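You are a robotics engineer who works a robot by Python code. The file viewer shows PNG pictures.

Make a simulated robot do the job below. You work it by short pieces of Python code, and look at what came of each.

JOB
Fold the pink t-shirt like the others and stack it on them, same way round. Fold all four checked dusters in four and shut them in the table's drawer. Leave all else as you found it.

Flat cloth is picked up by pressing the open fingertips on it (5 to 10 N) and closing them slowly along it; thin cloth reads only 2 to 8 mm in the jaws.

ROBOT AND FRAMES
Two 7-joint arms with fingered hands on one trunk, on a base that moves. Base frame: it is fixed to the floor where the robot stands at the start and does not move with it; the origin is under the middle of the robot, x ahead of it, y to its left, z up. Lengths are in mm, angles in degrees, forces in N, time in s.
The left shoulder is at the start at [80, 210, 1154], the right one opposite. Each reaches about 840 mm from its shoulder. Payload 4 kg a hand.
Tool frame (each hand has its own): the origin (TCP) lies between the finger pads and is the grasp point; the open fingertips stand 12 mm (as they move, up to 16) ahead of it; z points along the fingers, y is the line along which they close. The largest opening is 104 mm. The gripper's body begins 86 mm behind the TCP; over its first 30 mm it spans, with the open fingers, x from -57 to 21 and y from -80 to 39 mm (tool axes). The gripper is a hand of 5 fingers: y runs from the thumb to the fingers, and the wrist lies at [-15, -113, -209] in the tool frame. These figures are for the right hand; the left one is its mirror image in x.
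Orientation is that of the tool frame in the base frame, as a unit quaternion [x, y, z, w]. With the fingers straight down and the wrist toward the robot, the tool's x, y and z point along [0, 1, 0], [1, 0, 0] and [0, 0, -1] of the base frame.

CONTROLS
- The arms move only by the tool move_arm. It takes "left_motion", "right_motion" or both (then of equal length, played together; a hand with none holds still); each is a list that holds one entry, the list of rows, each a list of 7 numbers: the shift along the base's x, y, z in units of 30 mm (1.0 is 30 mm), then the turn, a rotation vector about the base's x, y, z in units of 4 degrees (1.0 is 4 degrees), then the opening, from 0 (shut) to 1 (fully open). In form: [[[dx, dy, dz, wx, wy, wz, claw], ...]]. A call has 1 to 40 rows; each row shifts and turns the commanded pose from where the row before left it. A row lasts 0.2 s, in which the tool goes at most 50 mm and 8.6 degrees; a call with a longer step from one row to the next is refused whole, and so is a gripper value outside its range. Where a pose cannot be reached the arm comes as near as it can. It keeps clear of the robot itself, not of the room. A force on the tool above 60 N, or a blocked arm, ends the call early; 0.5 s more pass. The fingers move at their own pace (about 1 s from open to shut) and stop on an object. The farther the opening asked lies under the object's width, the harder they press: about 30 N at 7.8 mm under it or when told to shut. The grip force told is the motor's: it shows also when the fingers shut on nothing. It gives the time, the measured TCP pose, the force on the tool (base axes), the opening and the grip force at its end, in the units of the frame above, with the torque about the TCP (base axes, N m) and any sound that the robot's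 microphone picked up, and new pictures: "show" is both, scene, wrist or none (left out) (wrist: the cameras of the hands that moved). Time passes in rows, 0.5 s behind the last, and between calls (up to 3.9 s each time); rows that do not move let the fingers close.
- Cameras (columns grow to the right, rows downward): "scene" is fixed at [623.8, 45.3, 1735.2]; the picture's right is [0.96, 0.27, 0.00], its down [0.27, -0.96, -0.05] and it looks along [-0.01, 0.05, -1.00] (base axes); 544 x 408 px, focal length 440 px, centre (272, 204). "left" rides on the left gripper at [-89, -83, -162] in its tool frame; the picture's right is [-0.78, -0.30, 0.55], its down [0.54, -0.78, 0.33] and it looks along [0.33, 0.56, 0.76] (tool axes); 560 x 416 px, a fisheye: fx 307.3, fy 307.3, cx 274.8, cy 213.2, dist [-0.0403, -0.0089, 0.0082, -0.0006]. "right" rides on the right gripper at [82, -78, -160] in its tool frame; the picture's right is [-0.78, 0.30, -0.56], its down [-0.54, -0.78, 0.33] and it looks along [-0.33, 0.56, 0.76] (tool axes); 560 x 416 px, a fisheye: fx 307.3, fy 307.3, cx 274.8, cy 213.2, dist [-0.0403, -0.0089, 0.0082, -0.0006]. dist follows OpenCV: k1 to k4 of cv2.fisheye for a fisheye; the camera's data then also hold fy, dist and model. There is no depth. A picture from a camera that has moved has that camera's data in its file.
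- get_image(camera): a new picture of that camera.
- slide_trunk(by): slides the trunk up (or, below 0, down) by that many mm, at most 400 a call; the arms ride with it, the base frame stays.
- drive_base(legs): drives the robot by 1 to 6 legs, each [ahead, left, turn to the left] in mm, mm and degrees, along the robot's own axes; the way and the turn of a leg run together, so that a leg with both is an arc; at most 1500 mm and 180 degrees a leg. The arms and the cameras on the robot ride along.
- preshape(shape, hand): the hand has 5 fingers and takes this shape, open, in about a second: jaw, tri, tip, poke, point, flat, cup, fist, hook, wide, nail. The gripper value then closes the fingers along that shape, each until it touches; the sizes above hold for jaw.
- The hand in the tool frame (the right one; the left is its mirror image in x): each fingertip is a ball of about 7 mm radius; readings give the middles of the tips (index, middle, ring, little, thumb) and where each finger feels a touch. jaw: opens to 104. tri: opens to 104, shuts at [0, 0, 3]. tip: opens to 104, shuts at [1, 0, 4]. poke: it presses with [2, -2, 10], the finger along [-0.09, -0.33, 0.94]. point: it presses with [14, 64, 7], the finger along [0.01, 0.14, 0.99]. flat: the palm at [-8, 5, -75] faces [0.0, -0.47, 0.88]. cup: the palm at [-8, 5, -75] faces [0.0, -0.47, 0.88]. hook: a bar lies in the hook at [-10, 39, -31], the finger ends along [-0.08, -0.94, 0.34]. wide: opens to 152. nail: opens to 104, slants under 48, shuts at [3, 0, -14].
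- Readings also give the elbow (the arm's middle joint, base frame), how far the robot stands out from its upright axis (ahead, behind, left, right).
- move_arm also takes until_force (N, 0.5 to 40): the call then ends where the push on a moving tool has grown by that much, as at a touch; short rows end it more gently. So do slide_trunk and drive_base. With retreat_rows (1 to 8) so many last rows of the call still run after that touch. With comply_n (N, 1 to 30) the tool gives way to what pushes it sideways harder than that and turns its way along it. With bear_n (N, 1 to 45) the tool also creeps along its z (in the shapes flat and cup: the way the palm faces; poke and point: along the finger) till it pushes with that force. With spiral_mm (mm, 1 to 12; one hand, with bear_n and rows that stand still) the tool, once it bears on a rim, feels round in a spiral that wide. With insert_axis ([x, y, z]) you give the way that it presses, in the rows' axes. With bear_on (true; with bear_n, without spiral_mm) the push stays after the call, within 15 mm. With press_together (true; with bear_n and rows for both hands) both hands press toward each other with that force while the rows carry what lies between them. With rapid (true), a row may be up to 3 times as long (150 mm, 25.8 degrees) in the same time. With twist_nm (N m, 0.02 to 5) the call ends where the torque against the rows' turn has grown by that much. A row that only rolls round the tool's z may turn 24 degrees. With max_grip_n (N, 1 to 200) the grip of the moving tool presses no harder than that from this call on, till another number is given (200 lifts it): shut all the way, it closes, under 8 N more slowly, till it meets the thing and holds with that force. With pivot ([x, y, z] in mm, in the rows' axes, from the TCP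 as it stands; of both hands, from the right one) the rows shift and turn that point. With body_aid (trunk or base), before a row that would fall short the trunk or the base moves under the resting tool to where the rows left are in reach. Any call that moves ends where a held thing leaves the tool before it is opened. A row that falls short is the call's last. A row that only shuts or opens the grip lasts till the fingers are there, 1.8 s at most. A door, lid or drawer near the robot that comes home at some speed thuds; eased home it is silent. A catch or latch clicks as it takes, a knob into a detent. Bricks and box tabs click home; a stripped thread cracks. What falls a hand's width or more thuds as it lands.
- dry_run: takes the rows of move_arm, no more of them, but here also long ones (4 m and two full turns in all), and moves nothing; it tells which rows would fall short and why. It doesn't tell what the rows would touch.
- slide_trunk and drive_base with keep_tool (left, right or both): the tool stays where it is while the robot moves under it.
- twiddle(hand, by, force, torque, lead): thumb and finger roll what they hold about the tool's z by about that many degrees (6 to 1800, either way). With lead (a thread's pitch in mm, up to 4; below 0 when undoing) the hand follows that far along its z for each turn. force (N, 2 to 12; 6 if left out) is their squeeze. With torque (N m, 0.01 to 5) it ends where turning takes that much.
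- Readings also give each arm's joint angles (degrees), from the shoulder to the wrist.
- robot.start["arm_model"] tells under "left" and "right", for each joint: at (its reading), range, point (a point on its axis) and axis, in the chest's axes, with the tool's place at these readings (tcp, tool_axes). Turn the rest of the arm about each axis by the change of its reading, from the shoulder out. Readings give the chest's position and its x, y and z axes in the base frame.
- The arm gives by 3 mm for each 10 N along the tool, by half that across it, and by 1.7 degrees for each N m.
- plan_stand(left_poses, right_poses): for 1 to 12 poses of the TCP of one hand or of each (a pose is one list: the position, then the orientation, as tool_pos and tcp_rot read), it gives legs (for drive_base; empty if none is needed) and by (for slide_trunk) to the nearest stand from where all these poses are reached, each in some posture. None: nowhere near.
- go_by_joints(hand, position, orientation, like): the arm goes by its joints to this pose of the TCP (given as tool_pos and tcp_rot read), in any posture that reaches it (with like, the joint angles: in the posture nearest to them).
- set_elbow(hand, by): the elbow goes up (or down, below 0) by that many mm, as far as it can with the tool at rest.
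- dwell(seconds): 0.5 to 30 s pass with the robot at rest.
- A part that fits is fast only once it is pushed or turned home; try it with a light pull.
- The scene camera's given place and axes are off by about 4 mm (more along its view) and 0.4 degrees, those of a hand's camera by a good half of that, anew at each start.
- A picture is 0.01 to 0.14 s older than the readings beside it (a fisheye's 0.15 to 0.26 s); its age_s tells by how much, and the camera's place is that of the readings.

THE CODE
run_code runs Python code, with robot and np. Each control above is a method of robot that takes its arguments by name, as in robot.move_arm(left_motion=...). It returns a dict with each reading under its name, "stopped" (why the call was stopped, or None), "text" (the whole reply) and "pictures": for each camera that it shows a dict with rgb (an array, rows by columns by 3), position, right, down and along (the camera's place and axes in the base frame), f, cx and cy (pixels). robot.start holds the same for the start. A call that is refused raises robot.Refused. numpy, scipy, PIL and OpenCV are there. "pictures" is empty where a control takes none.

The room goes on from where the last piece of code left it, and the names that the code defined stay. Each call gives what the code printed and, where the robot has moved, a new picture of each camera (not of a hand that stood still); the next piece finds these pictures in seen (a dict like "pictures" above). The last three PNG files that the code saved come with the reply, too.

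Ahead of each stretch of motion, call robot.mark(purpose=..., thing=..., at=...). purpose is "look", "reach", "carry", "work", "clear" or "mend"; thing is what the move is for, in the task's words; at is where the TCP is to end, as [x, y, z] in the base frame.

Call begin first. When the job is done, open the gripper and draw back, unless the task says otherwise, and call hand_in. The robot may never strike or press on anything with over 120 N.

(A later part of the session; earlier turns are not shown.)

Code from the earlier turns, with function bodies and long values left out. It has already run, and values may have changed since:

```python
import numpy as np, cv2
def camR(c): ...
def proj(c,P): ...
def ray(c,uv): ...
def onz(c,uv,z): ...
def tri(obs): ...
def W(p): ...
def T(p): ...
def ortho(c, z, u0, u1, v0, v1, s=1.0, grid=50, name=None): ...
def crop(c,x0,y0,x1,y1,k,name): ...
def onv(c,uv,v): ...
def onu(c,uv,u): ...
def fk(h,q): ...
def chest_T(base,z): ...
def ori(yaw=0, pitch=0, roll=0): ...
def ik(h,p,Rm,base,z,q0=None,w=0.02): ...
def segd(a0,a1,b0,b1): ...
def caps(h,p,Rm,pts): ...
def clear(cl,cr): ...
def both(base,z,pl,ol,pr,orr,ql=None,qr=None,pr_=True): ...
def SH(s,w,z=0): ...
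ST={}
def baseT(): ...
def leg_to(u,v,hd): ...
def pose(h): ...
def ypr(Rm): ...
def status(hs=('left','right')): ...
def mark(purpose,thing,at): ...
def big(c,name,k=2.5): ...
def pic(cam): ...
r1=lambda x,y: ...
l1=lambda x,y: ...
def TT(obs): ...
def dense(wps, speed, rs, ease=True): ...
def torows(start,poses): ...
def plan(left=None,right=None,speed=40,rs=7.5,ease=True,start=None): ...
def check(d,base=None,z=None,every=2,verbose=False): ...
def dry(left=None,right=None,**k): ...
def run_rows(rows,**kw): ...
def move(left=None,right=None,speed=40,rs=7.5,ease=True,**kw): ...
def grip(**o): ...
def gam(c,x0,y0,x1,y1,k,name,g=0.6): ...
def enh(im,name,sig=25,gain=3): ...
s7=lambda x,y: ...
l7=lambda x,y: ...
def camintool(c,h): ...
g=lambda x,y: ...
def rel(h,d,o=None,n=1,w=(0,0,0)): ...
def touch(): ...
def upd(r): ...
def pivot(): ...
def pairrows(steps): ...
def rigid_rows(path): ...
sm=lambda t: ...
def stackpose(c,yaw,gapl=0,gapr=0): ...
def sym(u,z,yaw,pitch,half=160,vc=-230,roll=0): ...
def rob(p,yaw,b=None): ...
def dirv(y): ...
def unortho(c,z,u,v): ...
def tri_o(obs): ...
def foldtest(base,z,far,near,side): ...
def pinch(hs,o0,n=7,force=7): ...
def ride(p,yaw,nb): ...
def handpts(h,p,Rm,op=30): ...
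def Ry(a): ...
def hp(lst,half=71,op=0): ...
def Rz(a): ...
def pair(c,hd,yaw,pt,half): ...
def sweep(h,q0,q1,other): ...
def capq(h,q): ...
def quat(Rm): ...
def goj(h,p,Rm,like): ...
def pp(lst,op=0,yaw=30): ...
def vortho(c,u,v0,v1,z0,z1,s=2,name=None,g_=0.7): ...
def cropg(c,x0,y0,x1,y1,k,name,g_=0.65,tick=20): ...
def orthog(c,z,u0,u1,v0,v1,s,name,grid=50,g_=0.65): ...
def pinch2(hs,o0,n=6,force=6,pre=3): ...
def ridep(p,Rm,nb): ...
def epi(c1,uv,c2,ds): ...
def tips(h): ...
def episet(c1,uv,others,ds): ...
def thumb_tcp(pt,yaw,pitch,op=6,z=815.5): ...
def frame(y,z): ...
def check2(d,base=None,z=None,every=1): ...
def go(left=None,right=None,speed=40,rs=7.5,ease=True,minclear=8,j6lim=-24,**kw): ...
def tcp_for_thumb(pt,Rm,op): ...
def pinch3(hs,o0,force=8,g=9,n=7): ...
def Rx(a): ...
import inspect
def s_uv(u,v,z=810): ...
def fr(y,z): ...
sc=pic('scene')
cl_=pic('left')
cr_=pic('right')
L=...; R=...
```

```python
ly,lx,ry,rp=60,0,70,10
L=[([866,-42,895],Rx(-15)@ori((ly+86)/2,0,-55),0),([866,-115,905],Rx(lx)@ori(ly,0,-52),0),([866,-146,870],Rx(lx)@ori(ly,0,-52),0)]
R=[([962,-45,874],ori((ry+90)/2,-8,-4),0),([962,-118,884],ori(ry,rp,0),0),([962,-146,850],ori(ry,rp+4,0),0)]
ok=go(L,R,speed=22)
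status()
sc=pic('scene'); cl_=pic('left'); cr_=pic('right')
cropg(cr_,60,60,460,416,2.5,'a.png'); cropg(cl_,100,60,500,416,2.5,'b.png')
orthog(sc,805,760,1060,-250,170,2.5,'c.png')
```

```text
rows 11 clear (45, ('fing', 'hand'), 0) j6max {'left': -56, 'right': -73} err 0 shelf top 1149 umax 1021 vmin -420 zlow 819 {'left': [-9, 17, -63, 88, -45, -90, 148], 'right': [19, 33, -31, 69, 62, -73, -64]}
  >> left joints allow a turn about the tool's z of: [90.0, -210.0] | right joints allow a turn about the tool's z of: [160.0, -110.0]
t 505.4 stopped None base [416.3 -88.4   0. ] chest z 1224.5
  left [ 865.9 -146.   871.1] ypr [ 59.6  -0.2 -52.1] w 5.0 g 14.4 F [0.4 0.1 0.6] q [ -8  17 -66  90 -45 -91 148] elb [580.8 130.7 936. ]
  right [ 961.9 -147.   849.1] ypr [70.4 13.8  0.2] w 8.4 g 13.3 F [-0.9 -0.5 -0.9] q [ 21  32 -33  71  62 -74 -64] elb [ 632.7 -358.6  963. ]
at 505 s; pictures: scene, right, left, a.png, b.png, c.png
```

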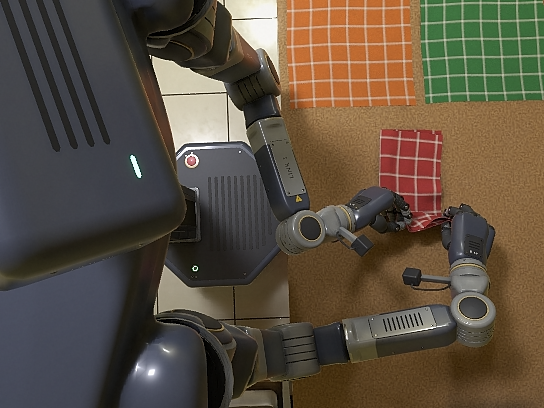

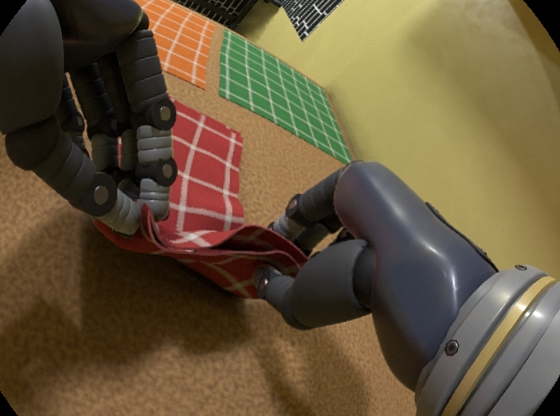

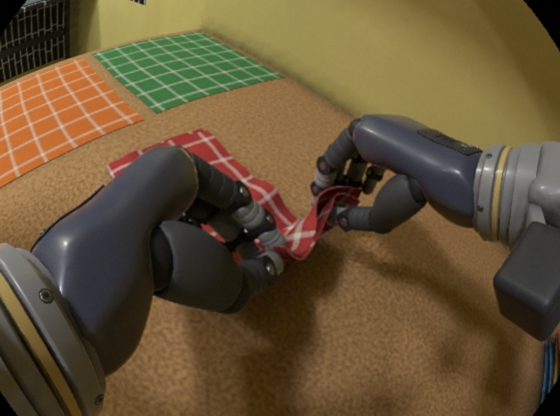

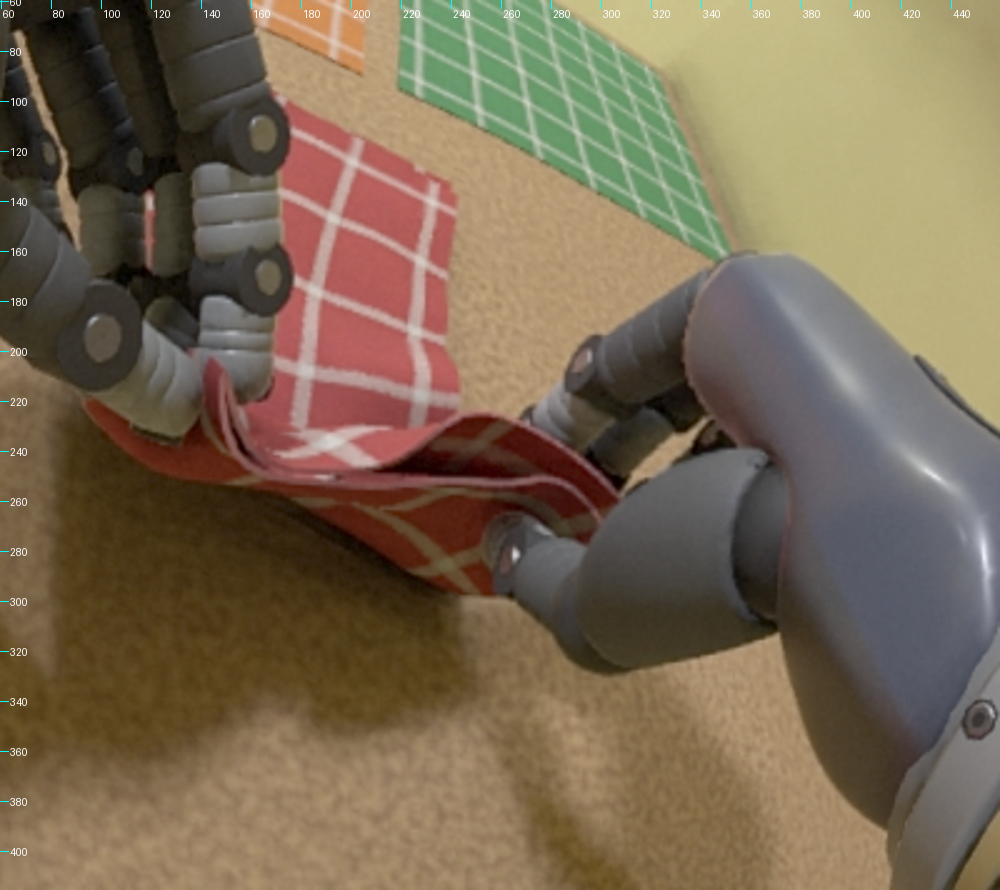

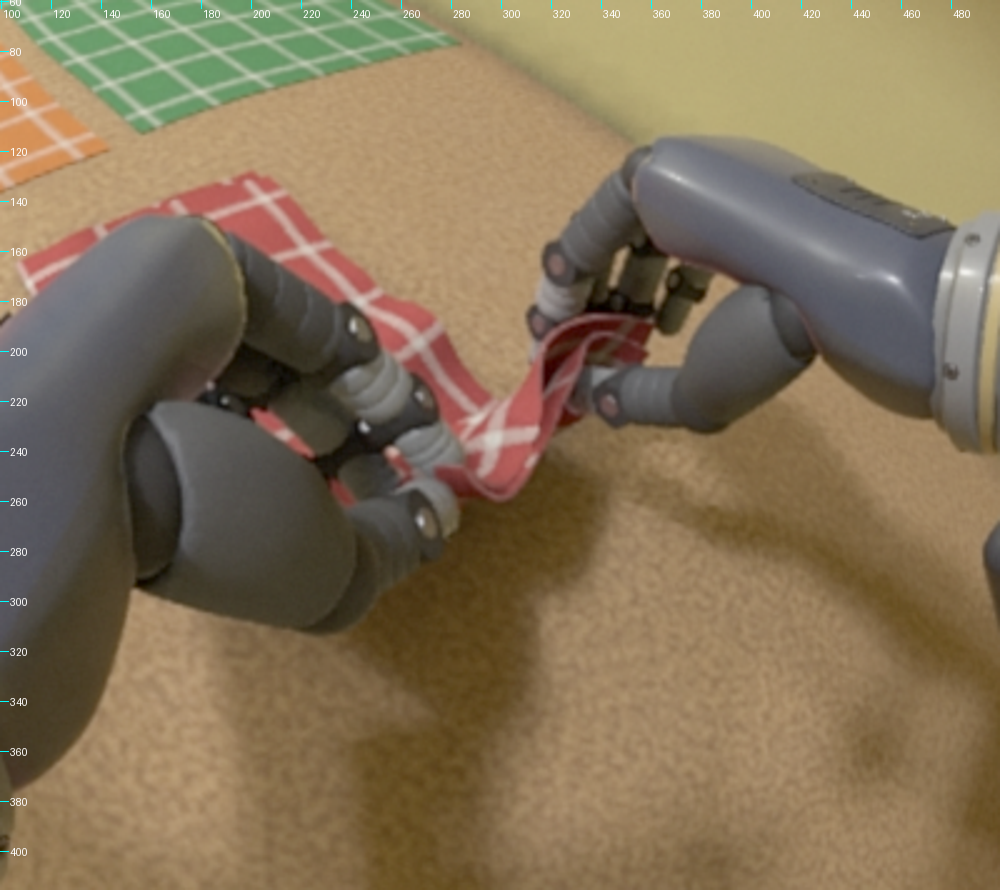

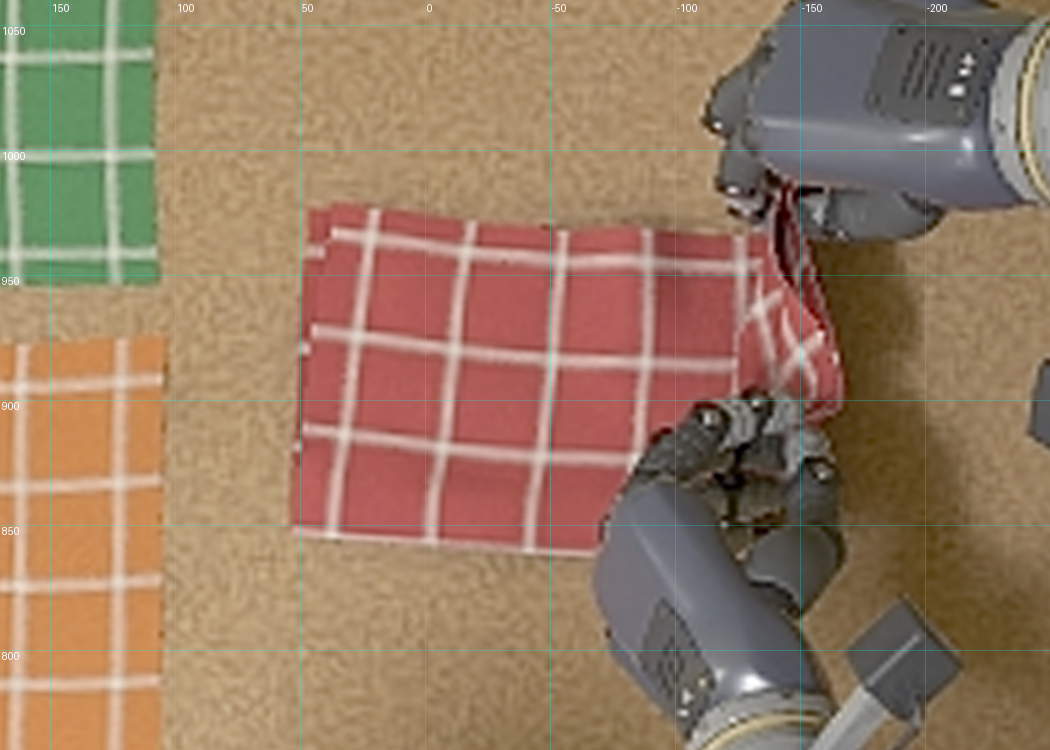

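```python
L=[([866,-90,882],ori(68,0,-53),0),([867,-30,876],Rx(-20)@ori(80,0,-56),0),([868,24,852],Rx(-42)@ori(86,0,-60),0)]
R=[([963,-92,866],ori(78,0,-2),0),([965,-32,860],ori(86,-14,-6),0),([966,20,831],ori(90,-26,-12),0)]
mark('work','second fold of the red duster',[966,20,831])
ok=go(L,R,speed=20)
status()
sc=pic('scene'); cl_=pic('left'); cr_=pic('right')
cropg(cr_,20,60,420,416,2.5,'a.png'); cropg(cl_,100,60,500,416,2.5,'b.png')
orthog(sc,805,760,1060,-250,170,2.5,'c.png')
```

```text
rows 11 clear (43, ('fing', 'hand'), 10) j6max {'left': -54, 'right': -71} err 0 shelf top 1143 umax 1022 vmin -422 zlow 810 {'left': [17, -18, -38, 109, -38, -54, 154], 'right': [-21, 62, -50, 34, 44, -71, -50]}
  >> left joints allow a turn about the tool's z of: [50.0, -80.0] | right joints allow a turn about the tool's z of: [120.0, -20.0]
t 508.7 stopped None base [416.3 -88.4   0. ] chest z 1226.0
  left [868.   24.4 851.8] ypr [ 85.1 -41.8 -63.6] w 5.0 g 14.8 F [-0.   0.2  0.8] q [ 19 -19 -40 109 -40 -53 155] elb [385.7  98.8 948. ]
  right [966.7  20.6 831.7] ypr [ 89.7 -25.9 -12.3] w 8.4 g 13.4 F [ 1.4  0.1 -0.8] q [-20  61 -51  38  43 -72 -48] elb [ 745.  -224.5 1068. ]
at 509 s; pictures: scene, right, left, a.png, b.png, c.png
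```

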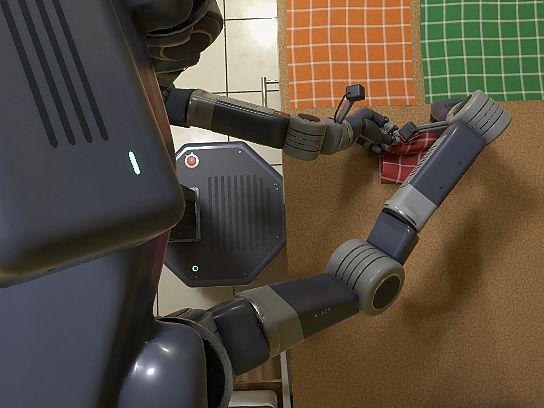

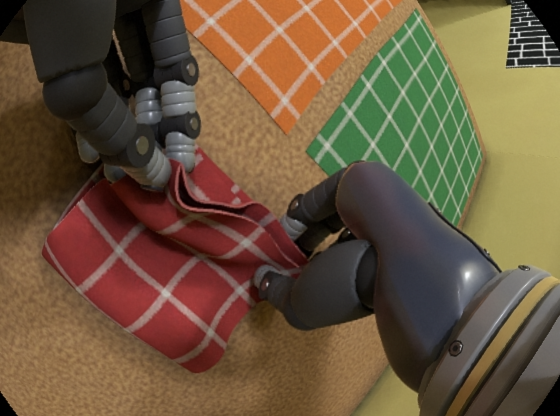

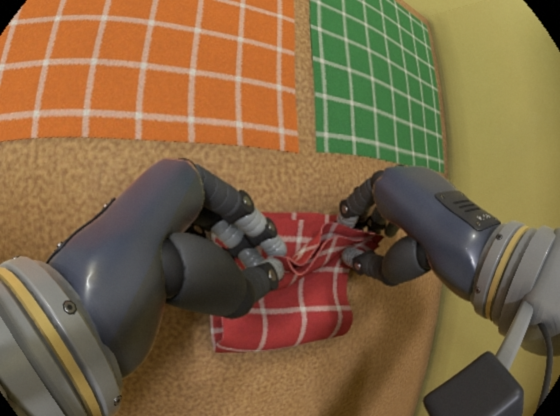

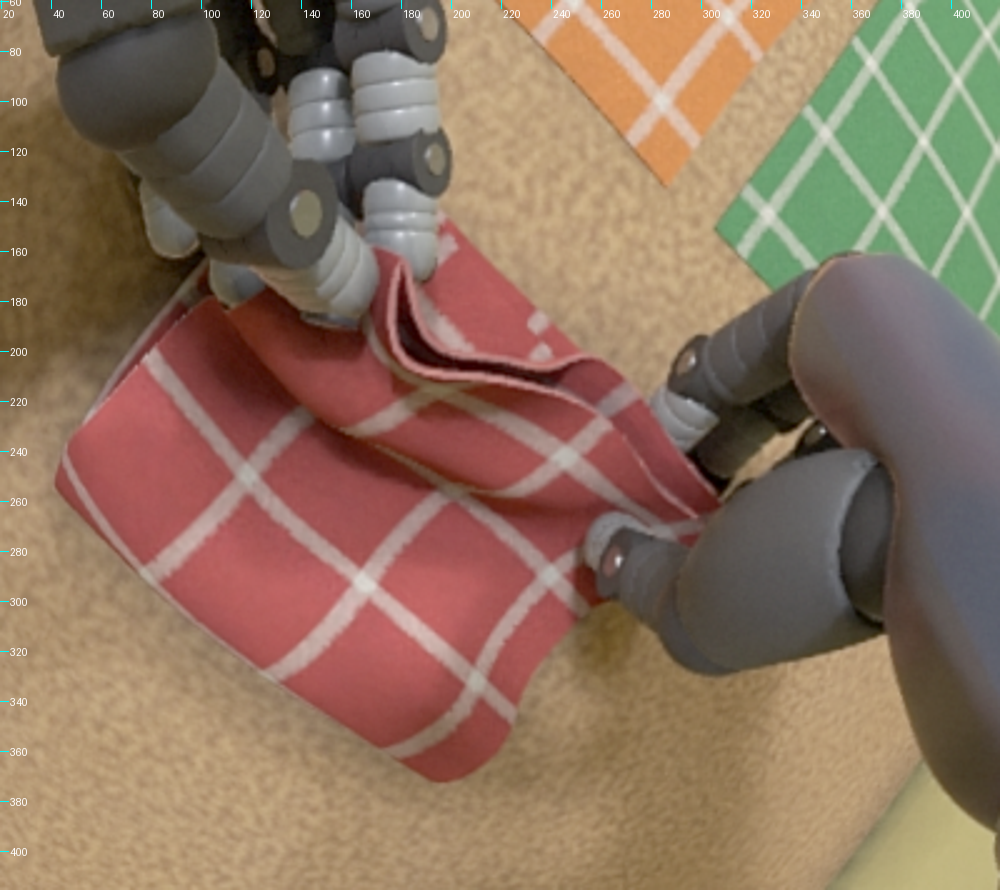

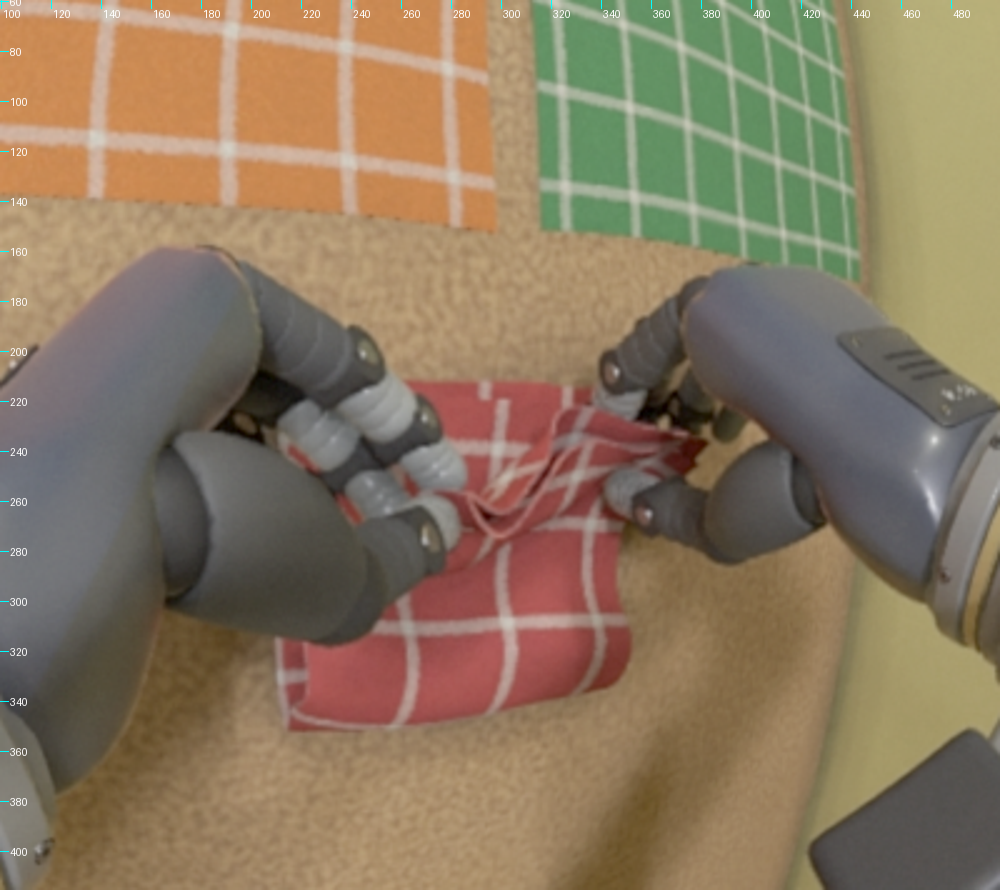

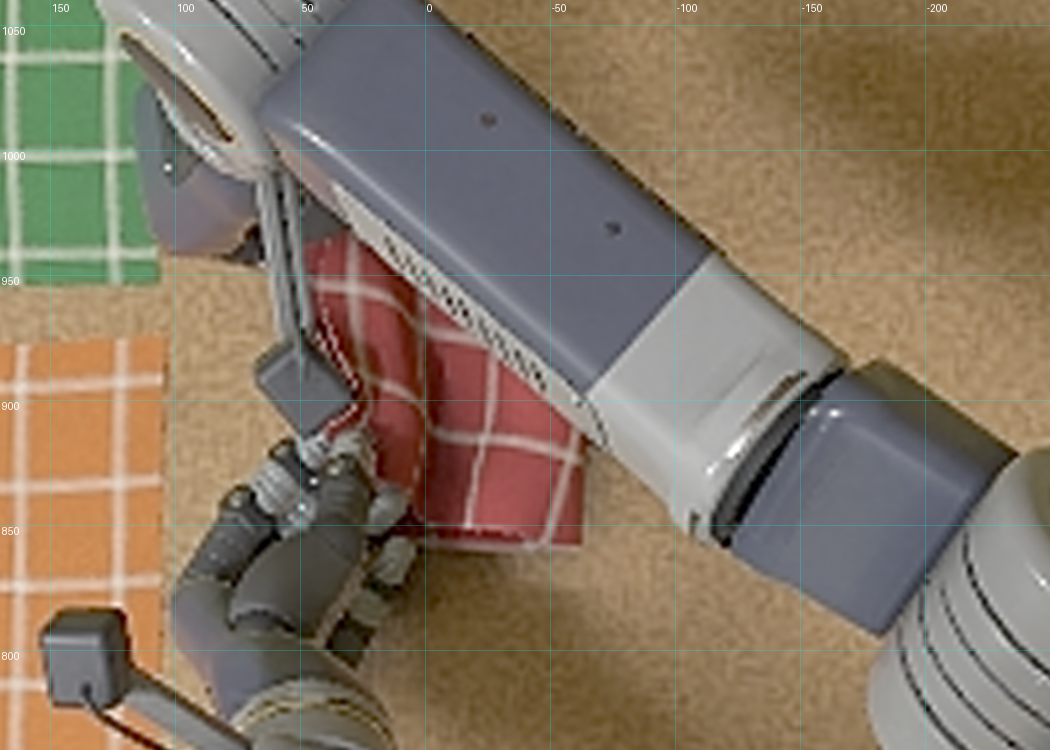

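```python
def low(h,Rm,op=6): 
    P=handpts(h,[0,0,0],Rm,op); return [round(p[2]-r) for p,r in P]
for a,rl in [(-42,-60),(-30,-45),(-30,-30),(-20,-35),(-40,-30),(-40,-20)]:
    Rm=Rx(a)@ori(86,0,rl); print(a,rl,low('left',Rm,6)[:9],low('left',Rm,24)[:9])
    rows,d=plan([([868,42,835],Rm,0)],[([966,32,821],ori(90,-26,-12),0)],20); check2(d)
print(low('right',ori(90,-26,-12),8),low('right',ori(90,-26,-12),26))
```

```text
-42 -60 [-11, -22, -32, -37, -1, -13, -25, -35, -40] [-17, -28, -38, -43, 5, -19, -31, -41, -46]
rows 2 clear (44, ('fing', 'hand'), 0) j6max {'left': -47, 'right': -68} err 0 shelf top 1115 umax 1013 vmin -361 zlow 793 {'left': [19, -20, -34, 107, -35, -47, 151], 'right': [-25, 63, -49, 28, 44, -68, -51]}
-30 -45 [-11, -21, -30, -31, -4, 2, -9, -18, -21] [-15, -26, -34, -35, 1, -2, -14, -23, -26]
rows 4 clear (22, ('cam', 'cam'), 3) j6max {'left': -56, 'right': -68} err 0 shelf top 1118 umax 1014 vmin -361 zlow 810 {'left': [18, -10, -38, 108, -31, -68, 133], 'right': [-25, 63, -49, 28, 44, -68, -51]}
-30 -30 [-12, -20, -25, -21, -4, 7, -2, -7, -6] [-17, -25, -29, -25, 0, 3, -6, -12, -10]
rows 6 clear (4, ('wrist', 'cam'), 5) j6max {'left': -56, 'right': -68} err 0 shelf top 1119 umax 1014 vmin -361 zlow 811 {'left': [19, 1, -38, 107, -16, -86, 121], 'right': [-25, 63, -49, 28, 44, -68, -51]}
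-20 -35 [-10, -20, -26, -23, -6, 13, 3, -4, -5] [-13, -23, -29, -26, -3, 10, 0, -7, -8]
rows 6 clear (0, ('cam', 'cam'), 5) j6max {'left': -57, 'right': -68} err 0 shelf top 1119 umax 1014 vmin -361 zlow 812 {'left': [16, 0, -44, 105, -30, -85, 128], 'right': [-25, 63, -49, 28, 44, -68, -51]}
-40 -30 [-13, -21, -25, -22, -3, -1, -10, -14, -12] [-19, -26, -31, -28, 3, -7, -15, -20, -18]
rows 6 clear (14, ('wrist', 'cam'), 5) j6max {'left': -55, 'right': -68} err 0 shelf top 1119 umax 1014 vmin -361 zlow 811 {'left': [21, -2, -32, 109, -5, -82, 116], 'right': [-25, 63, -49, 28, 44, -68, -51]}
-40 -20 [-14, -20, -22, -16, -3, 1, -6, -8, -3] [-20, -25, -28, -22, 3, -5, -11, -14, -9]
rows 7 clear (2, ('wrist', 'cam'), 6) j6max {'left': -56, 'right': -68} err 0 shelf top 1119 umax 1014 vmin -361 zlow 811 {'left': [22, 7, -32, 105, 2, -92, 110], 'right': [-25, 63, -49, 28, 44, -68, -51]}
[-16, -13, -7, 9, -5, 10, 13, 19, 34, 64, 53, 125, 115] [-20, -17, -11, 5, -1, 7, 9, 15, 30, 64, 53, 125, 115]
at 509 s; pictures: none, as the robot has not moved
```

```python
Rl=Rx(-32)@ori(86,0,-46); Rr=ori(90,-26,-12)
ok=go([([868,37,840],Rl,0)],[([966,29,823],Rr,0)],speed=10)
if ok:
    mark('clear','red duster',[850,85,880])
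    ok=go([([867,40,842],Rl,20),([862,62,845],Rl,24),([848,92,856],Rl,26),([830,105,905],ori(55,0,-40),30)],
          [([966,32,825],Rr,22),([966,55,826],Rr,26),([966,85,832],Rr,26),([975,80,895],ori(80,-15,-5),30)],speed=12)
status()
sc=pic('scene'); cl_=pic('left'); cr_=pic('right')
cropg(cr_,20,60,420,416,2.5,'a.png'); cropg(cl_,100,60,500,416,2.5,'b.png')
orthog(sc,805,760,1060,-250,170,2.5,'c.png')
```

```text
rows 4 clear (27, ('cam', 'cam'), 3) j6max {'left': -56, 'right': -69} err 0 shelf top 1118 umax 1014 vmin -361 zlow 811 {'left': [18, -11, -38, 109, -30, -68, 135], 'right': [-24, 63, -50, 29, 44, -69, -51]}
  >> left joints allow a turn about the tool's z of: [60.0, -60.0] | right joints allow a turn about the tool's z of: [70.0, -20.0]
rows 13 clear (28, ('cam', 'cam'), 0) j6max {'left': -55, 'right': -61} err 1 shelf top 1179 umax 1034 vmin -361 zlow 816 {'left': [10, -23, -14, 127, -21, -55, 74], 'right': [-27, 71, -42, 24, 50, -69, -42]}
  >> left joints allow a turn about the tool's z of: [90.0, -60.0] | right joints allow a turn about the tool's z of: [100.0, -10.0]
t 513.0 stopped None base [416.3 -88.4   0. ] chest z 1225.9
  left [829.8 105.3 904.9] ypr [ 55.    0.1 -39.9] w 30.1 g 0.0 F [-0.6 -0.9 -0.6] q [  8 -24 -14 128 -23 -55  75] elb [358.4 108.6 960. ]
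  right [975.8  80.5 894.8] ypr [ 80.3 -15.   -5. ] w 28.6 g 0.1 F [-1.2 -1.  -1. ] q [-25  69 -41  29  48 -71 -40] elb [ 753.8 -190.6 1105. ]
at 513 s; pictures: scene, right, left, a.png, b.png, c.png
```

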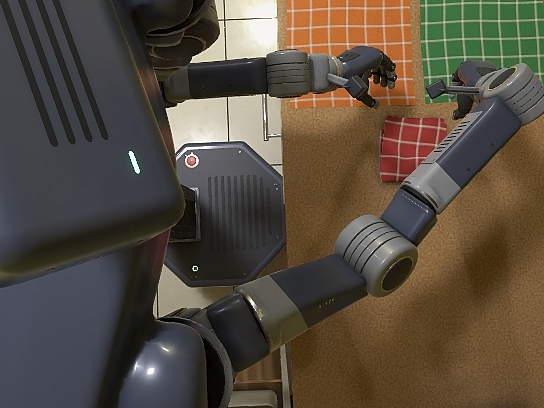

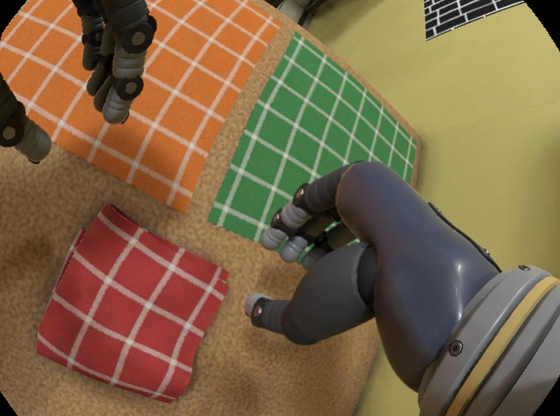

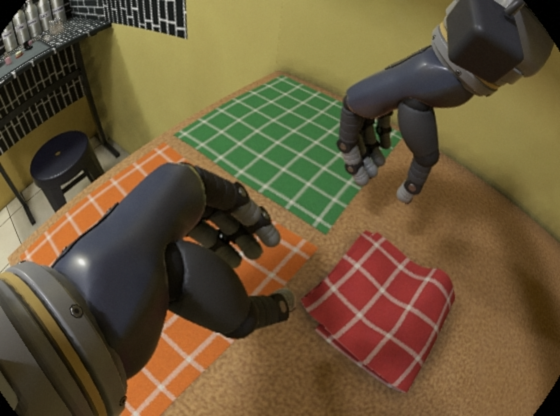

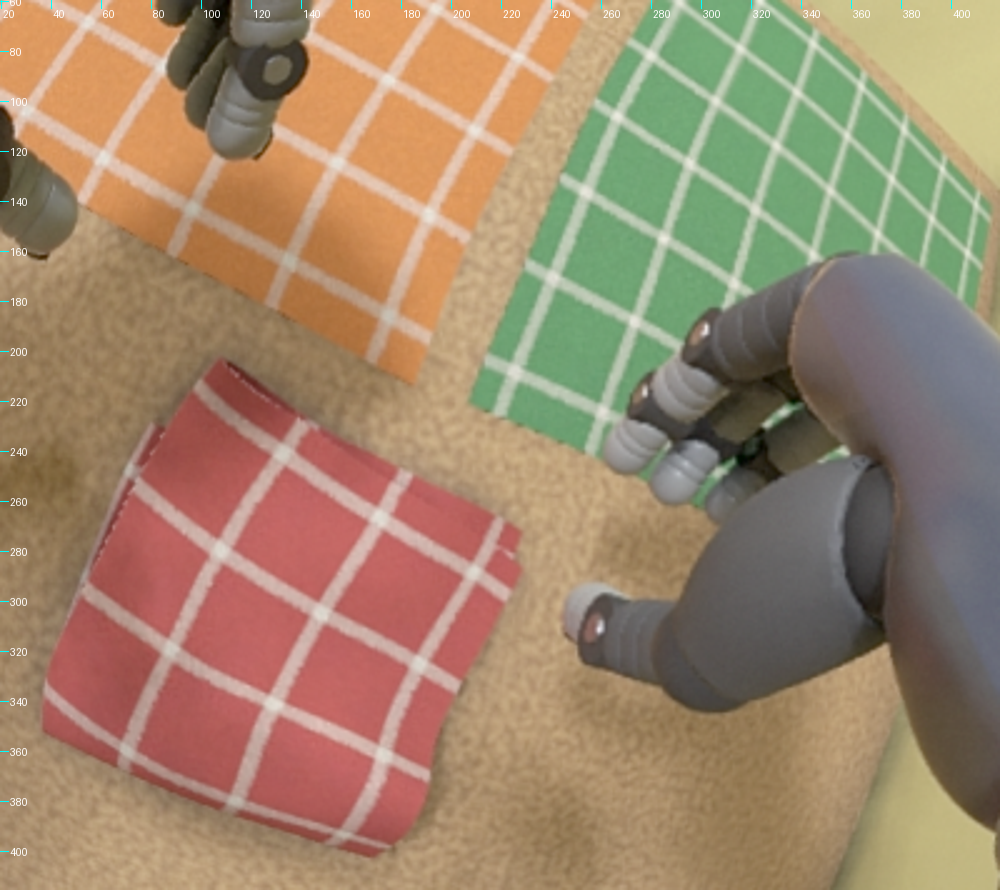

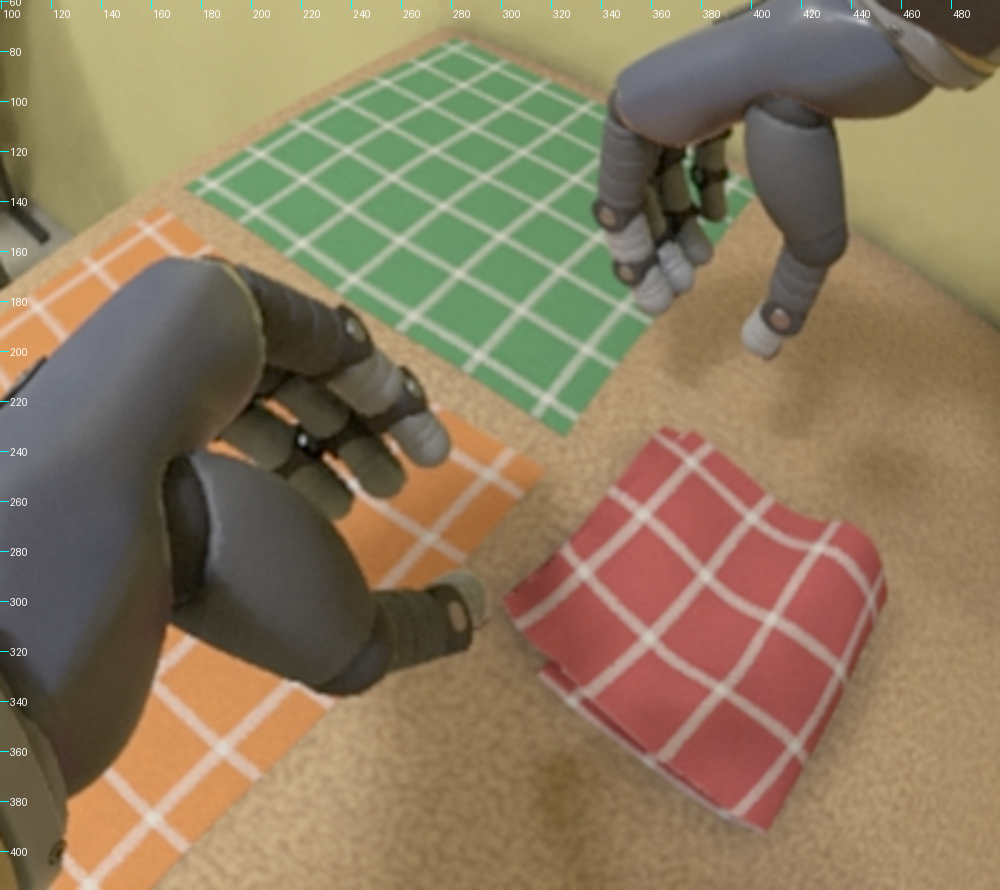

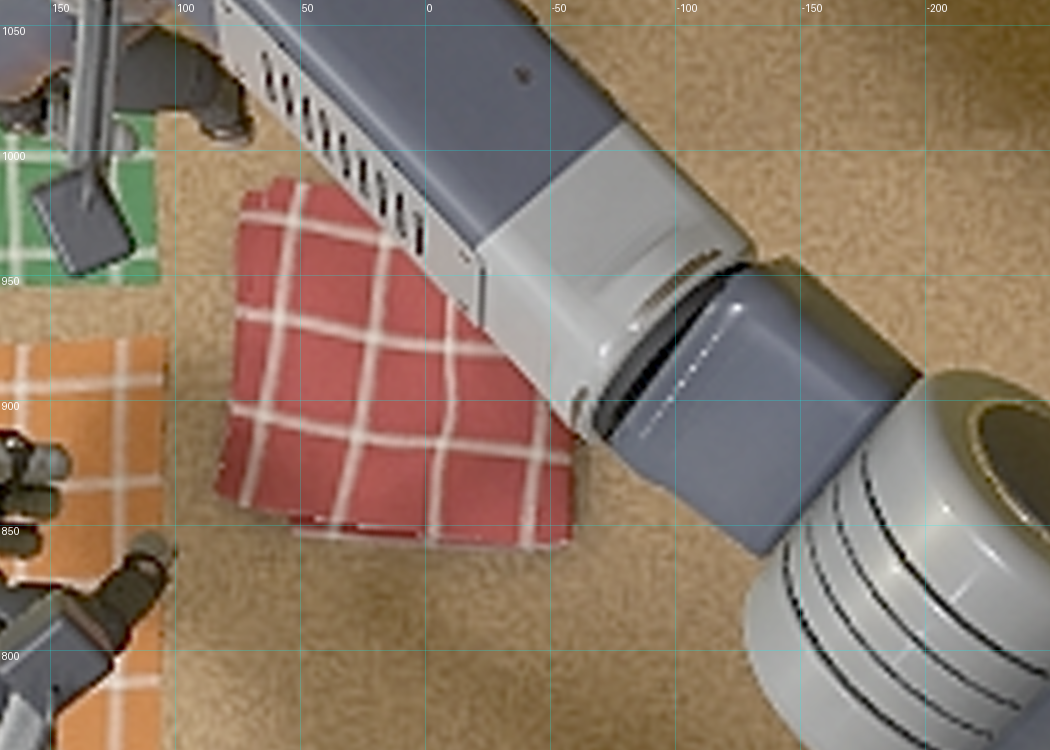

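```python
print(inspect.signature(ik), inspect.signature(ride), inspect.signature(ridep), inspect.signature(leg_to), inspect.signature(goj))
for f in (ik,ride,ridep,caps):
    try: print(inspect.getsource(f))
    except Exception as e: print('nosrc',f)
am=robot.start['arm_model']
print([j['range'] for j in am['left']['joints']] if 'joints' in am['left'] else am['left'].keys())
print({k:v for k,v in ST.items() if 'stand' in k or 'out' in k})
orthog(sc,800,620,1240,60,400,1.6,'c.png')
```

```text
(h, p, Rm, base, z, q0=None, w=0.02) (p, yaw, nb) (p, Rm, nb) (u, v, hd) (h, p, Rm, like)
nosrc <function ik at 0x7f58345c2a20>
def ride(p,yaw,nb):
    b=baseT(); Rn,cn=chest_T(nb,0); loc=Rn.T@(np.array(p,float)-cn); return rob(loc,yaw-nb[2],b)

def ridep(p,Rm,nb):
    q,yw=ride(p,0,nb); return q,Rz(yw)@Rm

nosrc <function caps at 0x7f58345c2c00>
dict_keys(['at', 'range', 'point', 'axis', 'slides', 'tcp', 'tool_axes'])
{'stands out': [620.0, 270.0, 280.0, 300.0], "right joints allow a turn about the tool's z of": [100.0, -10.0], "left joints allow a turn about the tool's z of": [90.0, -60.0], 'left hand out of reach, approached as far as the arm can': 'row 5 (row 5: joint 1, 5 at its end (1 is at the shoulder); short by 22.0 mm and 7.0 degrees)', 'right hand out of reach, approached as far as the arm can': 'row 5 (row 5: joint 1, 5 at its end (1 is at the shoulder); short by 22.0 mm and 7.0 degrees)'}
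at 513 s; pictures: c.png
```

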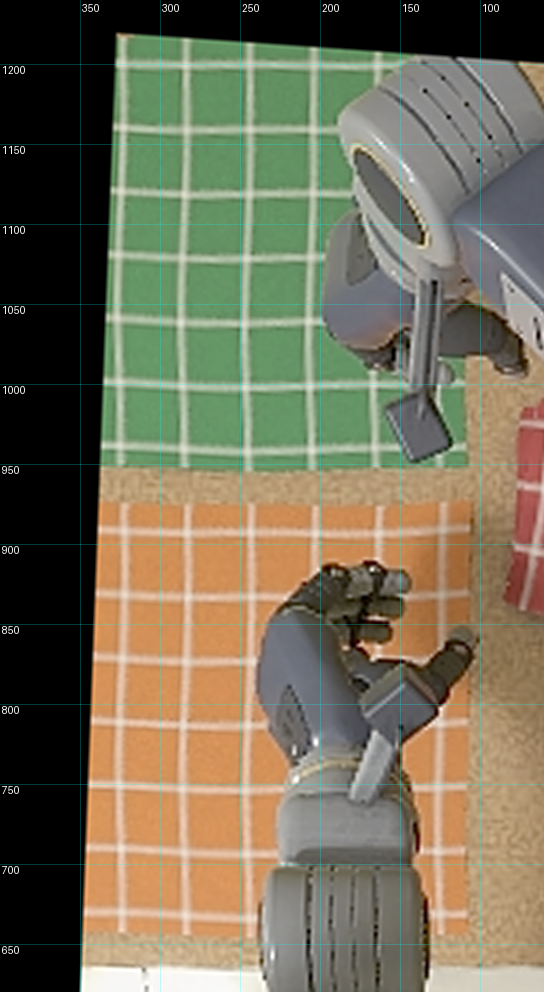

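```python
from scipy.spatial.transform import Rotation as Rot, Slerp
print(am['left']['range'],am['right']['range'])
def sim(base,z,L,R,q0=None,n=8,verbose=True):
    q={h:np.array(ST[h+'_joint angles'],float) for h in ('left','right')} if q0 is None else dict(q0)
    S={'left':L,'right':R}; out=[]
    for k in range(len(L)):
        worst=(1e9,None); err={h:0 for h in S}; j6={h:-999 for h in S}; top=0; um=0
        for t in ([1.]*3 if k==0 else np.linspace(0,1,n+1)[1:]):
            cp={}
            for h in S:
                a=S[h][max(k-1,0)]; b=S[h][k]
                p=np.array(a[0],float)*(1-t)+np.array(b[0],float)*t
                Rm=Slerp([0,1],Rot.from_matrix([a[1],b[1]]))(t).as_matrix()
                q[h],e1,e2,pts=ik(h,p,Rm,base,z,q[h]); cp[h]=caps(h,p,Rm,pts)
                err[h]=max(err[h],e1+e2*3); j6[h]=max(j6[h],q[h][5])
                for k_,(a_,b_,r_) in cp[h].items():
                    for x in (a_,b_):
                        um=max(um,x[0]+r_)
                        if x[0]+r_>941: top=max(top,x[2]+r_)
            c=clear(cp['left'],cp['right'])
            if c[0]<worst[0]: worst=c
        if verbose: print(k,'clr',round(worst[0]),worst[1],'err',[round(err[h]) for h in S],'top',round(top),'um',round(um),[[int(x) for x in np.round(q[h])] for h in S])
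    return q
def seqN(u0,vc,vf):
    L=[([u0+22,vc,870],ori(-90,1.5,0)),([u0+22,vc,816],ori(-90,1.5,0)),([u0+22,vc,935],ori(-90,1.5,0)),([u0+22,vf-22,818],ori(-90,30,0)),
       ([u0+150,vf-22,920],ori(0,0,-48)),([u0+150,vf-22,920],ori(0,0,-48)),([u0+232,vf-22,835],ori(0,-15,-45))]
    R=[([u0+240,vc,870],ori(90,1.5,0)),([u0+240,vc,816],ori(90,1.5,0)),([u0+240,vc,935],ori(90,1.5,0)),([u0+240,vf-22,822],ori(90,-15,0)),
       ([u0+170,vf-160,900],ori(5,0,35)),([u0+130,vf-85,840],ori(0,5,45)),([u0+240,vf-115,825],ori(0,-15,30))]
    return L,R
q0={'left':np.array([20,-30,30,70,-60,-70,60.]),'right':np.array([21,32,-33,71,62,-74,-64.])}
for b,z in [((320,300,0),1200),((280,300,0),1200),((360,300,0),1200),((320,300,0),1130)]:
    print(b,z); L,R=seqN(657,244,385); sim(b,z,L,R,q0)
```

```text
[[-107.0, 107.0], [-66.0, 124.0], [-147.0, 147.0], [2.0, 147.0], [-164.0, 164.0], [-115.0, 115.0], [-172.0, 172.0]] [[-107.0, 107.0], [-66.0, 124.0], [-147.0, 147.0], [2.0, 147.0], [-164.0, 164.0], [-115.0, 115.0], [-172.0, 172.0]]
(320, 300, 0) 1200
0 clr 48 ('up', 'up') err [251, 0] top 1128 um 964 [[107, -66, -29, 114, -7, -105, 172], [10, 56, -35, 48, 65, -87, -73]]
1 clr 45 ('up', 'up') err [248, 0] top 1121 um 964 [[107, -66, -26, 103, -4, -91, 172], [9, 53, -35, 42, 65, -81, -79]]
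2 clr 46 ('up', 'up') err [287, 0] top 1193 um 964 [[107, -66, -33, 123, -10, -115, 172], [10, 61, -34, 53, 67, -93, -67]]
3 clr 15 ('up', 'up') err [267, 0] top 1183 um 964 [[107, -66, -26, 118, -7, -115, 172], [-15, 66, -42, 24, 57, -74, -63]]
4 clr 25 ('up', 'up') err [384, 0] top 1109 um 954 [[107, -66, -80, 114, 164, 82, 154], [21, 19, -24, 100, 36, -76, 16]]
5 clr 42 ('up', 'up') err [80, 0] top 0 um 880 [[107, -66, -80, 114, 164, 82, 154], [17, -1, -28, 100, 35, -49, 14]]
6 clr 41 ('up', 'up') err [133, 0] top 912 um 963 [[107, -54, -82, 97, 164, 68, 171], [8, 36, -28, 68, 32, -70, 30]]
(280, 300, 0) 1200
0 clr 46 ('up', 'up') err [267, 0] top 1128 um 964 [[107, -66, -32, 108, -4, -98, 172], [4, 65, -32, 30, 67, -84, -81]]
1 clr 41 ('up', 'up') err [263, 0] top 1121 um 964 [[107, -66, -28, 98, -2, -85, 172], [2, 64, -32, 20, 67, -78, -89]]
2 clr 42 ('up', 'up') err [304, 0] top 1193 um 964 [[107, -66, -37, 122, -9, -115, 172], [6, 69, -32, 35, 67, -90, -75]]
3 clr 11 ('up', 'up') err [286, 14] top 1183 um 964 [[107, -66, -28, 115, -4, -111, 172], [-21, 75, -38, 2, 60, -68, -74]]
4 clr 19 ('up', 'up') err [389, 0] top 1109 um 954 [[107, -66, -81, 110, 164, 76, 157], [19, 26, -24, 91, 38, -73, 16]]
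5 clr 41 ('up', 'up') err [98, 0] top 0 um 880 [[107, -66, -81, 110, 164, 76, 157], [14, 8, -27, 92, 37, -48, 16]]
6 clr 41 ('up', 'up') err [162, 0] top 912 um 963 [[107, -54, -82, 94, 164, 62, 172], [5, 44, -27, 56, 35, -66, 27]]
(360, 300, 0) 1200
0 clr 50 ('up', 'up') err [234, 0] top 1128 um 964 [[107, -66, -26, 119, -9, -111, 172], [14, 49, -37, 62, 64, -89, -67]]
1 clr 48 ('up', 'up') err [231, 0] top 1121 um 964 [[107, -66, -23, 108, -6, -96, 172], [14, 45, -38, 57, 63, -83, -73]]
2 clr 49 ('up', 'up') err [271, 0] top 1193 um 964 [[107, -66, -29, 125, -11, -115, 172], [14, 54, -35, 66, 66, -95, -61]]
3 clr 20 ('up', 'up') err [248, 0] top 1183 um 964 [[107, -66, -24, 118, -9, -115, 172], [-9, 58, -44, 43, 54, -78, -54]]
4 clr 29 ('up', 'up') err [405, 0] top 1109 um 954 [[107, -66, -78, 118, 164, 89, 151], [24, 11, -25, 108, 34, -78, 15]]
5 clr 42 ('up', 'up') err [67, 0] top 0 um 880 [[107, -66, -78, 118, 164, 89, 151], [20, -10, -29, 106, 34, -50, 9]]
6 clr 42 ('up', 'up') err [107, 0] top 912 um 963 [[107, -56, -79, 100, 164, 73, 166], [12, 29, -31, 79, 30, -73, 33]]
(320, 300, 0) 1130
0 clr 52 ('up', 'up') err [290, 0] top 1128 um 964 [[107, -66, -34, 124, -10, -115, 172], [10, 61, -34, 53, 67, -93, -66]]
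1 clr 49 ('up', 'up') err [286, 0] top 1121 um 964 [[107, -66, -30, 117, -8, -109, 172], [10, 57, -35, 50, 66, -88, -71]]
2 clr 50 ('up', 'up') err [333, 0] top 1193 um 964 [[107, -66, -37, 126, -10, -115, 172], [10, 68, -32, 54, 69, -99, -61]]
3 clr 24 ('up', 'up') err [313, 0] top 1183 um 964 [[107, -66, -28, 119, -7, -115, 172], [-12, 70, -42, 33, 58, -83, -57]]
4 clr 31 ('up', 'up') err [458, 0] top 1109 um 954 [[107, -66, -88, 120, 164, 89, 160], [20, 28, -24, 105, 38, -86, 25]]
5 clr 43 ('up', 'up') err [72, 0] top 0 um 880 [[107, -66, -88, 120, 164, 89, 160], [15, 5, -28, 109, 30, -60, 26]]
6 clr 41 ('up', 'up') err [132, 0] top 912 um 963 [[107, -57, -86, 104, 164, 74, 172], [8, 41, -27, 75, 33, -80, 35]]
at 513 s; pictures: none, as the robot has not moved
```

```python
q0={'left':np.array([21,32,-33,71,62,-74,-64.]),'right':np.array([21,32,-33,71,62,-74,-64.])}
for b,z in [((340,300,0),1225),((300,300,0),1225),((340,260,0),1225)]:
    print(b,z); L,R=seqN(657,244,385); sim(b,z,L,R,q0)
def mir(S,vc): 
    M=np.diag([1,-1,1.]); return [([p[0],2*vc-p[1],p[2]],M@Rm@np.diag([-1,1,1.])) for p,Rm in S]
print('green')
for b,z,uf in [((475,200,0),1120,1170),((475,160,0),1080,1160),((475,160,-10),1100,1165)]:
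    print(b,z); L,R=seqN(949,244,385)
    for i in range(3): R[i][0][0]=uf
    for S in (L,R):
        for i in range(3,7): S[i][0][0]-=90
    R[3][0][0]=uf-90
    sim(b,z,mir(R,244),mir(L,244),q0)
```

```text
(340, 300, 0) 1225
0 clr 102 ('hand', 'cam') err [0, 0] top 1128 um 964 [[11, 18, -47, 102, 43, -87, -44], [12, 50, -36, 53, 64, -85, -73]]
1 clr 102 ('hand', 'cam') err [0, 0] top 1121 um 964 [[13, 13, -48, 96, 40, -80, -52], [10, 48, -36, 46, 64, -79, -79]]
2 clr 100 ('hand', 'fore') err [0, 0] top 1193 um 964 [[8, 27, -44, 107, 48, -95, -34], [12, 55, -35, 59, 66, -92, -66]]
3 clr 103 ('hand', 'cam') err [0, 0] top 1183 um 964 [[37, 0, -26, 89, 67, -100, -95], [-13, 60, -43, 31, 56, -73, -60]]
4 clr 79 ('fing', 'fing') err [0, 0] top 1109 um 954 [[31, 5, -29, 106, 43, -69, 15], [22, 12, -24, 101, 35, -73, 12]]
5 clr 54 ('fing', 'fing') err [0, 0] top 0 um 880 [[31, 5, -29, 106, 43, -69, 15], [19, -6, -28, 99, 37, -46, 7]]
6 clr 44 ('fing', 'fing') err [0, 0] top 912 um 963 [[22, 26, -31, 73, 47, -64, 22], [10, 31, -30, 71, 31, -67, 30]]
(300, 300, 0) 1225
0 clr 102 ('hand', 'cam') err [0, 0] top 1128 um 964 [[10, 26, -46, 94, 48, -85, -46], [7, 59, -34, 37, 66, -83, -80]]
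1 clr 102 ('hand', 'cam') err [0, 0] top 1121 um 964 [[11, 21, -47, 88, 46, -78, -53], [4, 57, -33, 27, 67, -77, -87]]
2 clr 98 ('hand', 'fore') err [0, 0] top 1193 um 964 [[7, 33, -43, 99, 52, -92, -37], [8, 62, -33, 43, 66, -89, -73]]
3 clr 103 ('hand', 'cam') err [0, 3] top 1183 um 964 [[35, 9, -29, 81, 71, -96, -93], [-22, 72, -38, 2, 60, -67, -75]]
4 clr 79 ('fing', 'fing') err [0, 0] top 1109 um 954 [[26, 13, -27, 98, 45, -66, 17], [20, 20, -24, 93, 37, -71, 13]]
5 clr 54 ('fing', 'fing') err [0, 0] top 0 um 880 [[26, 13, -27, 98, 45, -66, 17], [15, 2, -27, 92, 38, -45, 11]]
6 clr 44 ('fing', 'fing') err [0, 0] top 912 um 963 [[17, 33, -27, 62, 50, -62, 19], [6, 39, -27, 59, 34, -64, 27]]
(340, 260, 0) 1225
0 clr 102 ('hand', 'cam') err [0, 0] top 1128 um 964 [[17, 14, -44, 105, 43, -93, -51], [7, 51, -36, 52, 64, -82, -70]]
1 clr 102 ('hand', 'cam') err [0, 0] top 1121 um 964 [[19, 8, -45, 99, 40, -86, -60], [5, 49, -37, 44, 64, -76, -76]]
2 clr 102 ('hand', 'cam') err [0, 0] top 1193 um 964 [[14, 24, -42, 111, 50, -100, -40], [8, 56, -35, 57, 65, -89, -63]]
3 clr 103 ('hand', 'cam') err [0, 0] top 1183 um 964 [[41, 3, -23, 87, 67, -107, -98], [-21, 65, -42, 20, 57, -69, -61]]
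4 clr 79 ('fing', 'fing') err [0, 0] top 1109 um 954 [[35, 6, -25, 105, 48, -74, 9], [16, 13, -26, 101, 30, -70, 19]]
5 clr 54 ('fing', 'fing') err [0, 0] top 0 um 880 [[35, 6, -25, 105, 48, -74, 9], [11, -4, -30, 97, 28, -41, 19]]
6 clr 44 ('fing', 'fing') err [0, 0] top 912 um 963 [[26, 26, -27, 72, 49, -68, 16], [4, 33, -30, 68, 29, -65, 35]]
green
(475, 200, 0) 1120
0 clr 89 ('cam', 'hand') err [33, 0] top 1130 um 1233 [[-4, 85, -29, 2, 68, -81, -89], [4, 53, -38, 73, 63, -91, -46]]
1 clr 89 ('cam', 'hand') err [39, 0] top 1124 um 1233 [[-4, 80, -31, 2, 70, -77, -92], [5, 48, -39, 71, 61, -85, -51]]
2 clr 87 ('fore', 'hand') err [37, 0] top 1193 um 1233 [[-4, 91, -33, 2, 71, -86, -85], [3, 61, -35, 74, 66, -96, -41]]
3 clr 90 ('cam', 'hand') err [24, 0] top 1183 um 1222 [[-19, 79, -43, 11, 62, -78, -66], [32, 19, -26, 91, 78, -101, -75]]
4 clr 75 ('hand', 'hand') err [0, 0] top 1115 um 1140 [[19, 37, -27, 94, 40, -81, 28], [21, 29, -20, 101, 46, -79, 30]]
5 clr 54 ('fing', 'fing') err [0, 0] top 1113 um 1082 [[14, 16, -30, 100, 31, -59, 31], [21, 29, -20, 101, 46, -79, 30]]
6 clr 44 ('fing', 'fing') err [0, 0] top 1105 um 1165 [[6, 51, -29, 61, 37, -75, 34], [14, 44, -21, 66, 47, -75, 27]]
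(475, 160, 0) 1080
0 clr 82 ('cam', 'hand') err [21, 0] top 1129 um 1223 [[0, 89, -29, 2, 67, -88, -89], [-2, 60, -37, 70, 64, -91, -41]]
1 clr 82 ('cam', 'hand') err [24, 0] top 1122 um 1223 [[0, 84, -30, 2, 69, -83, -92], [-1, 54, -39, 69, 62, -86, -45]]
2 clr 70 ('fore', 'hand') err [24, 0] top 1193 um 1223 [[0, 95, -31, 2, 70, -92, -85], [-3, 68, -34, 69, 67, -96, -36]]
3 clr 77 ('fore', 'hand') err [14, 0] top 1182 um 1212 [[-9, 75, -42, 32, 60, -88, -59], [25, 22, -25, 96, 78, -97, -65]]
4 clr 69 ('hand', 'hand') err [0, 0] top 1115 um 1131 [[21, 42, -22, 95, 44, -89, 26], [13, 35, -18, 102, 41, -82, 40]]
5 clr 54 ('fing', 'fing') err [0, 0] top 1113 um 1082 [[17, 19, -25, 105, 36, -69, 29], [13, 35, -18, 102, 41, -82, 40]]
6 clr 44 ('fing', 'fing') err [0, 0] top 1105 um 1165 [[9, 53, -25, 64, 38, -83, 31], [8, 47, -19, 69, 44, -78, 34]]
(475, 160, -10) 1100
0 clr 79 ('fore', 'hand') err [0, 0] top 1128 um 1232 [[14, 83, -29, 11, 67, -91, -87], [-15, 64, -37, 57, 65, -86, -48]]
1 clr 81 ('fore', 'hand') err [0, 0] top 1121 um 1232 [[12, 80, -29, 4, 67, -86, -93], [-14, 59, -39, 55, 64, -81, -52]]
2 clr 64 ('fore', 'hand') err [0, 0] top 1193 um 1232 [[13, 89, -28, 10, 67, -96, -84], [-15, 71, -36, 57, 68, -91, -44]]
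3 clr 69 ('fore', 'hand') err [0, 0] top 1183 um 1221 [[6, 66, -40, 47, 56, -92, -54], [12, 27, -27, 85, 79, -92, -70]]
4 clr 72 ('hand', 'hand') err [0, 0] top 1115 um 1135 [[32, 34, -17, 102, 43, -92, 21], [1, 37, -20, 93, 41, -76, 37]]
5 clr 54 ('fing', 'fing') err [0, 0] top 1113 um 1082 [[27, 9, -20, 111, 37, -70, 22], [1, 37, -20, 93, 41, -76, 37]]
6 clr 44 ('fing', 'fing') err [0, 0] top 1105 um 1165 [[21, 45, -21, 74, 34, -86, 29], [-4, 52, -19, 55, 46, -71, 30]]
at 513 s; pictures: none, as the robot has not moved
```

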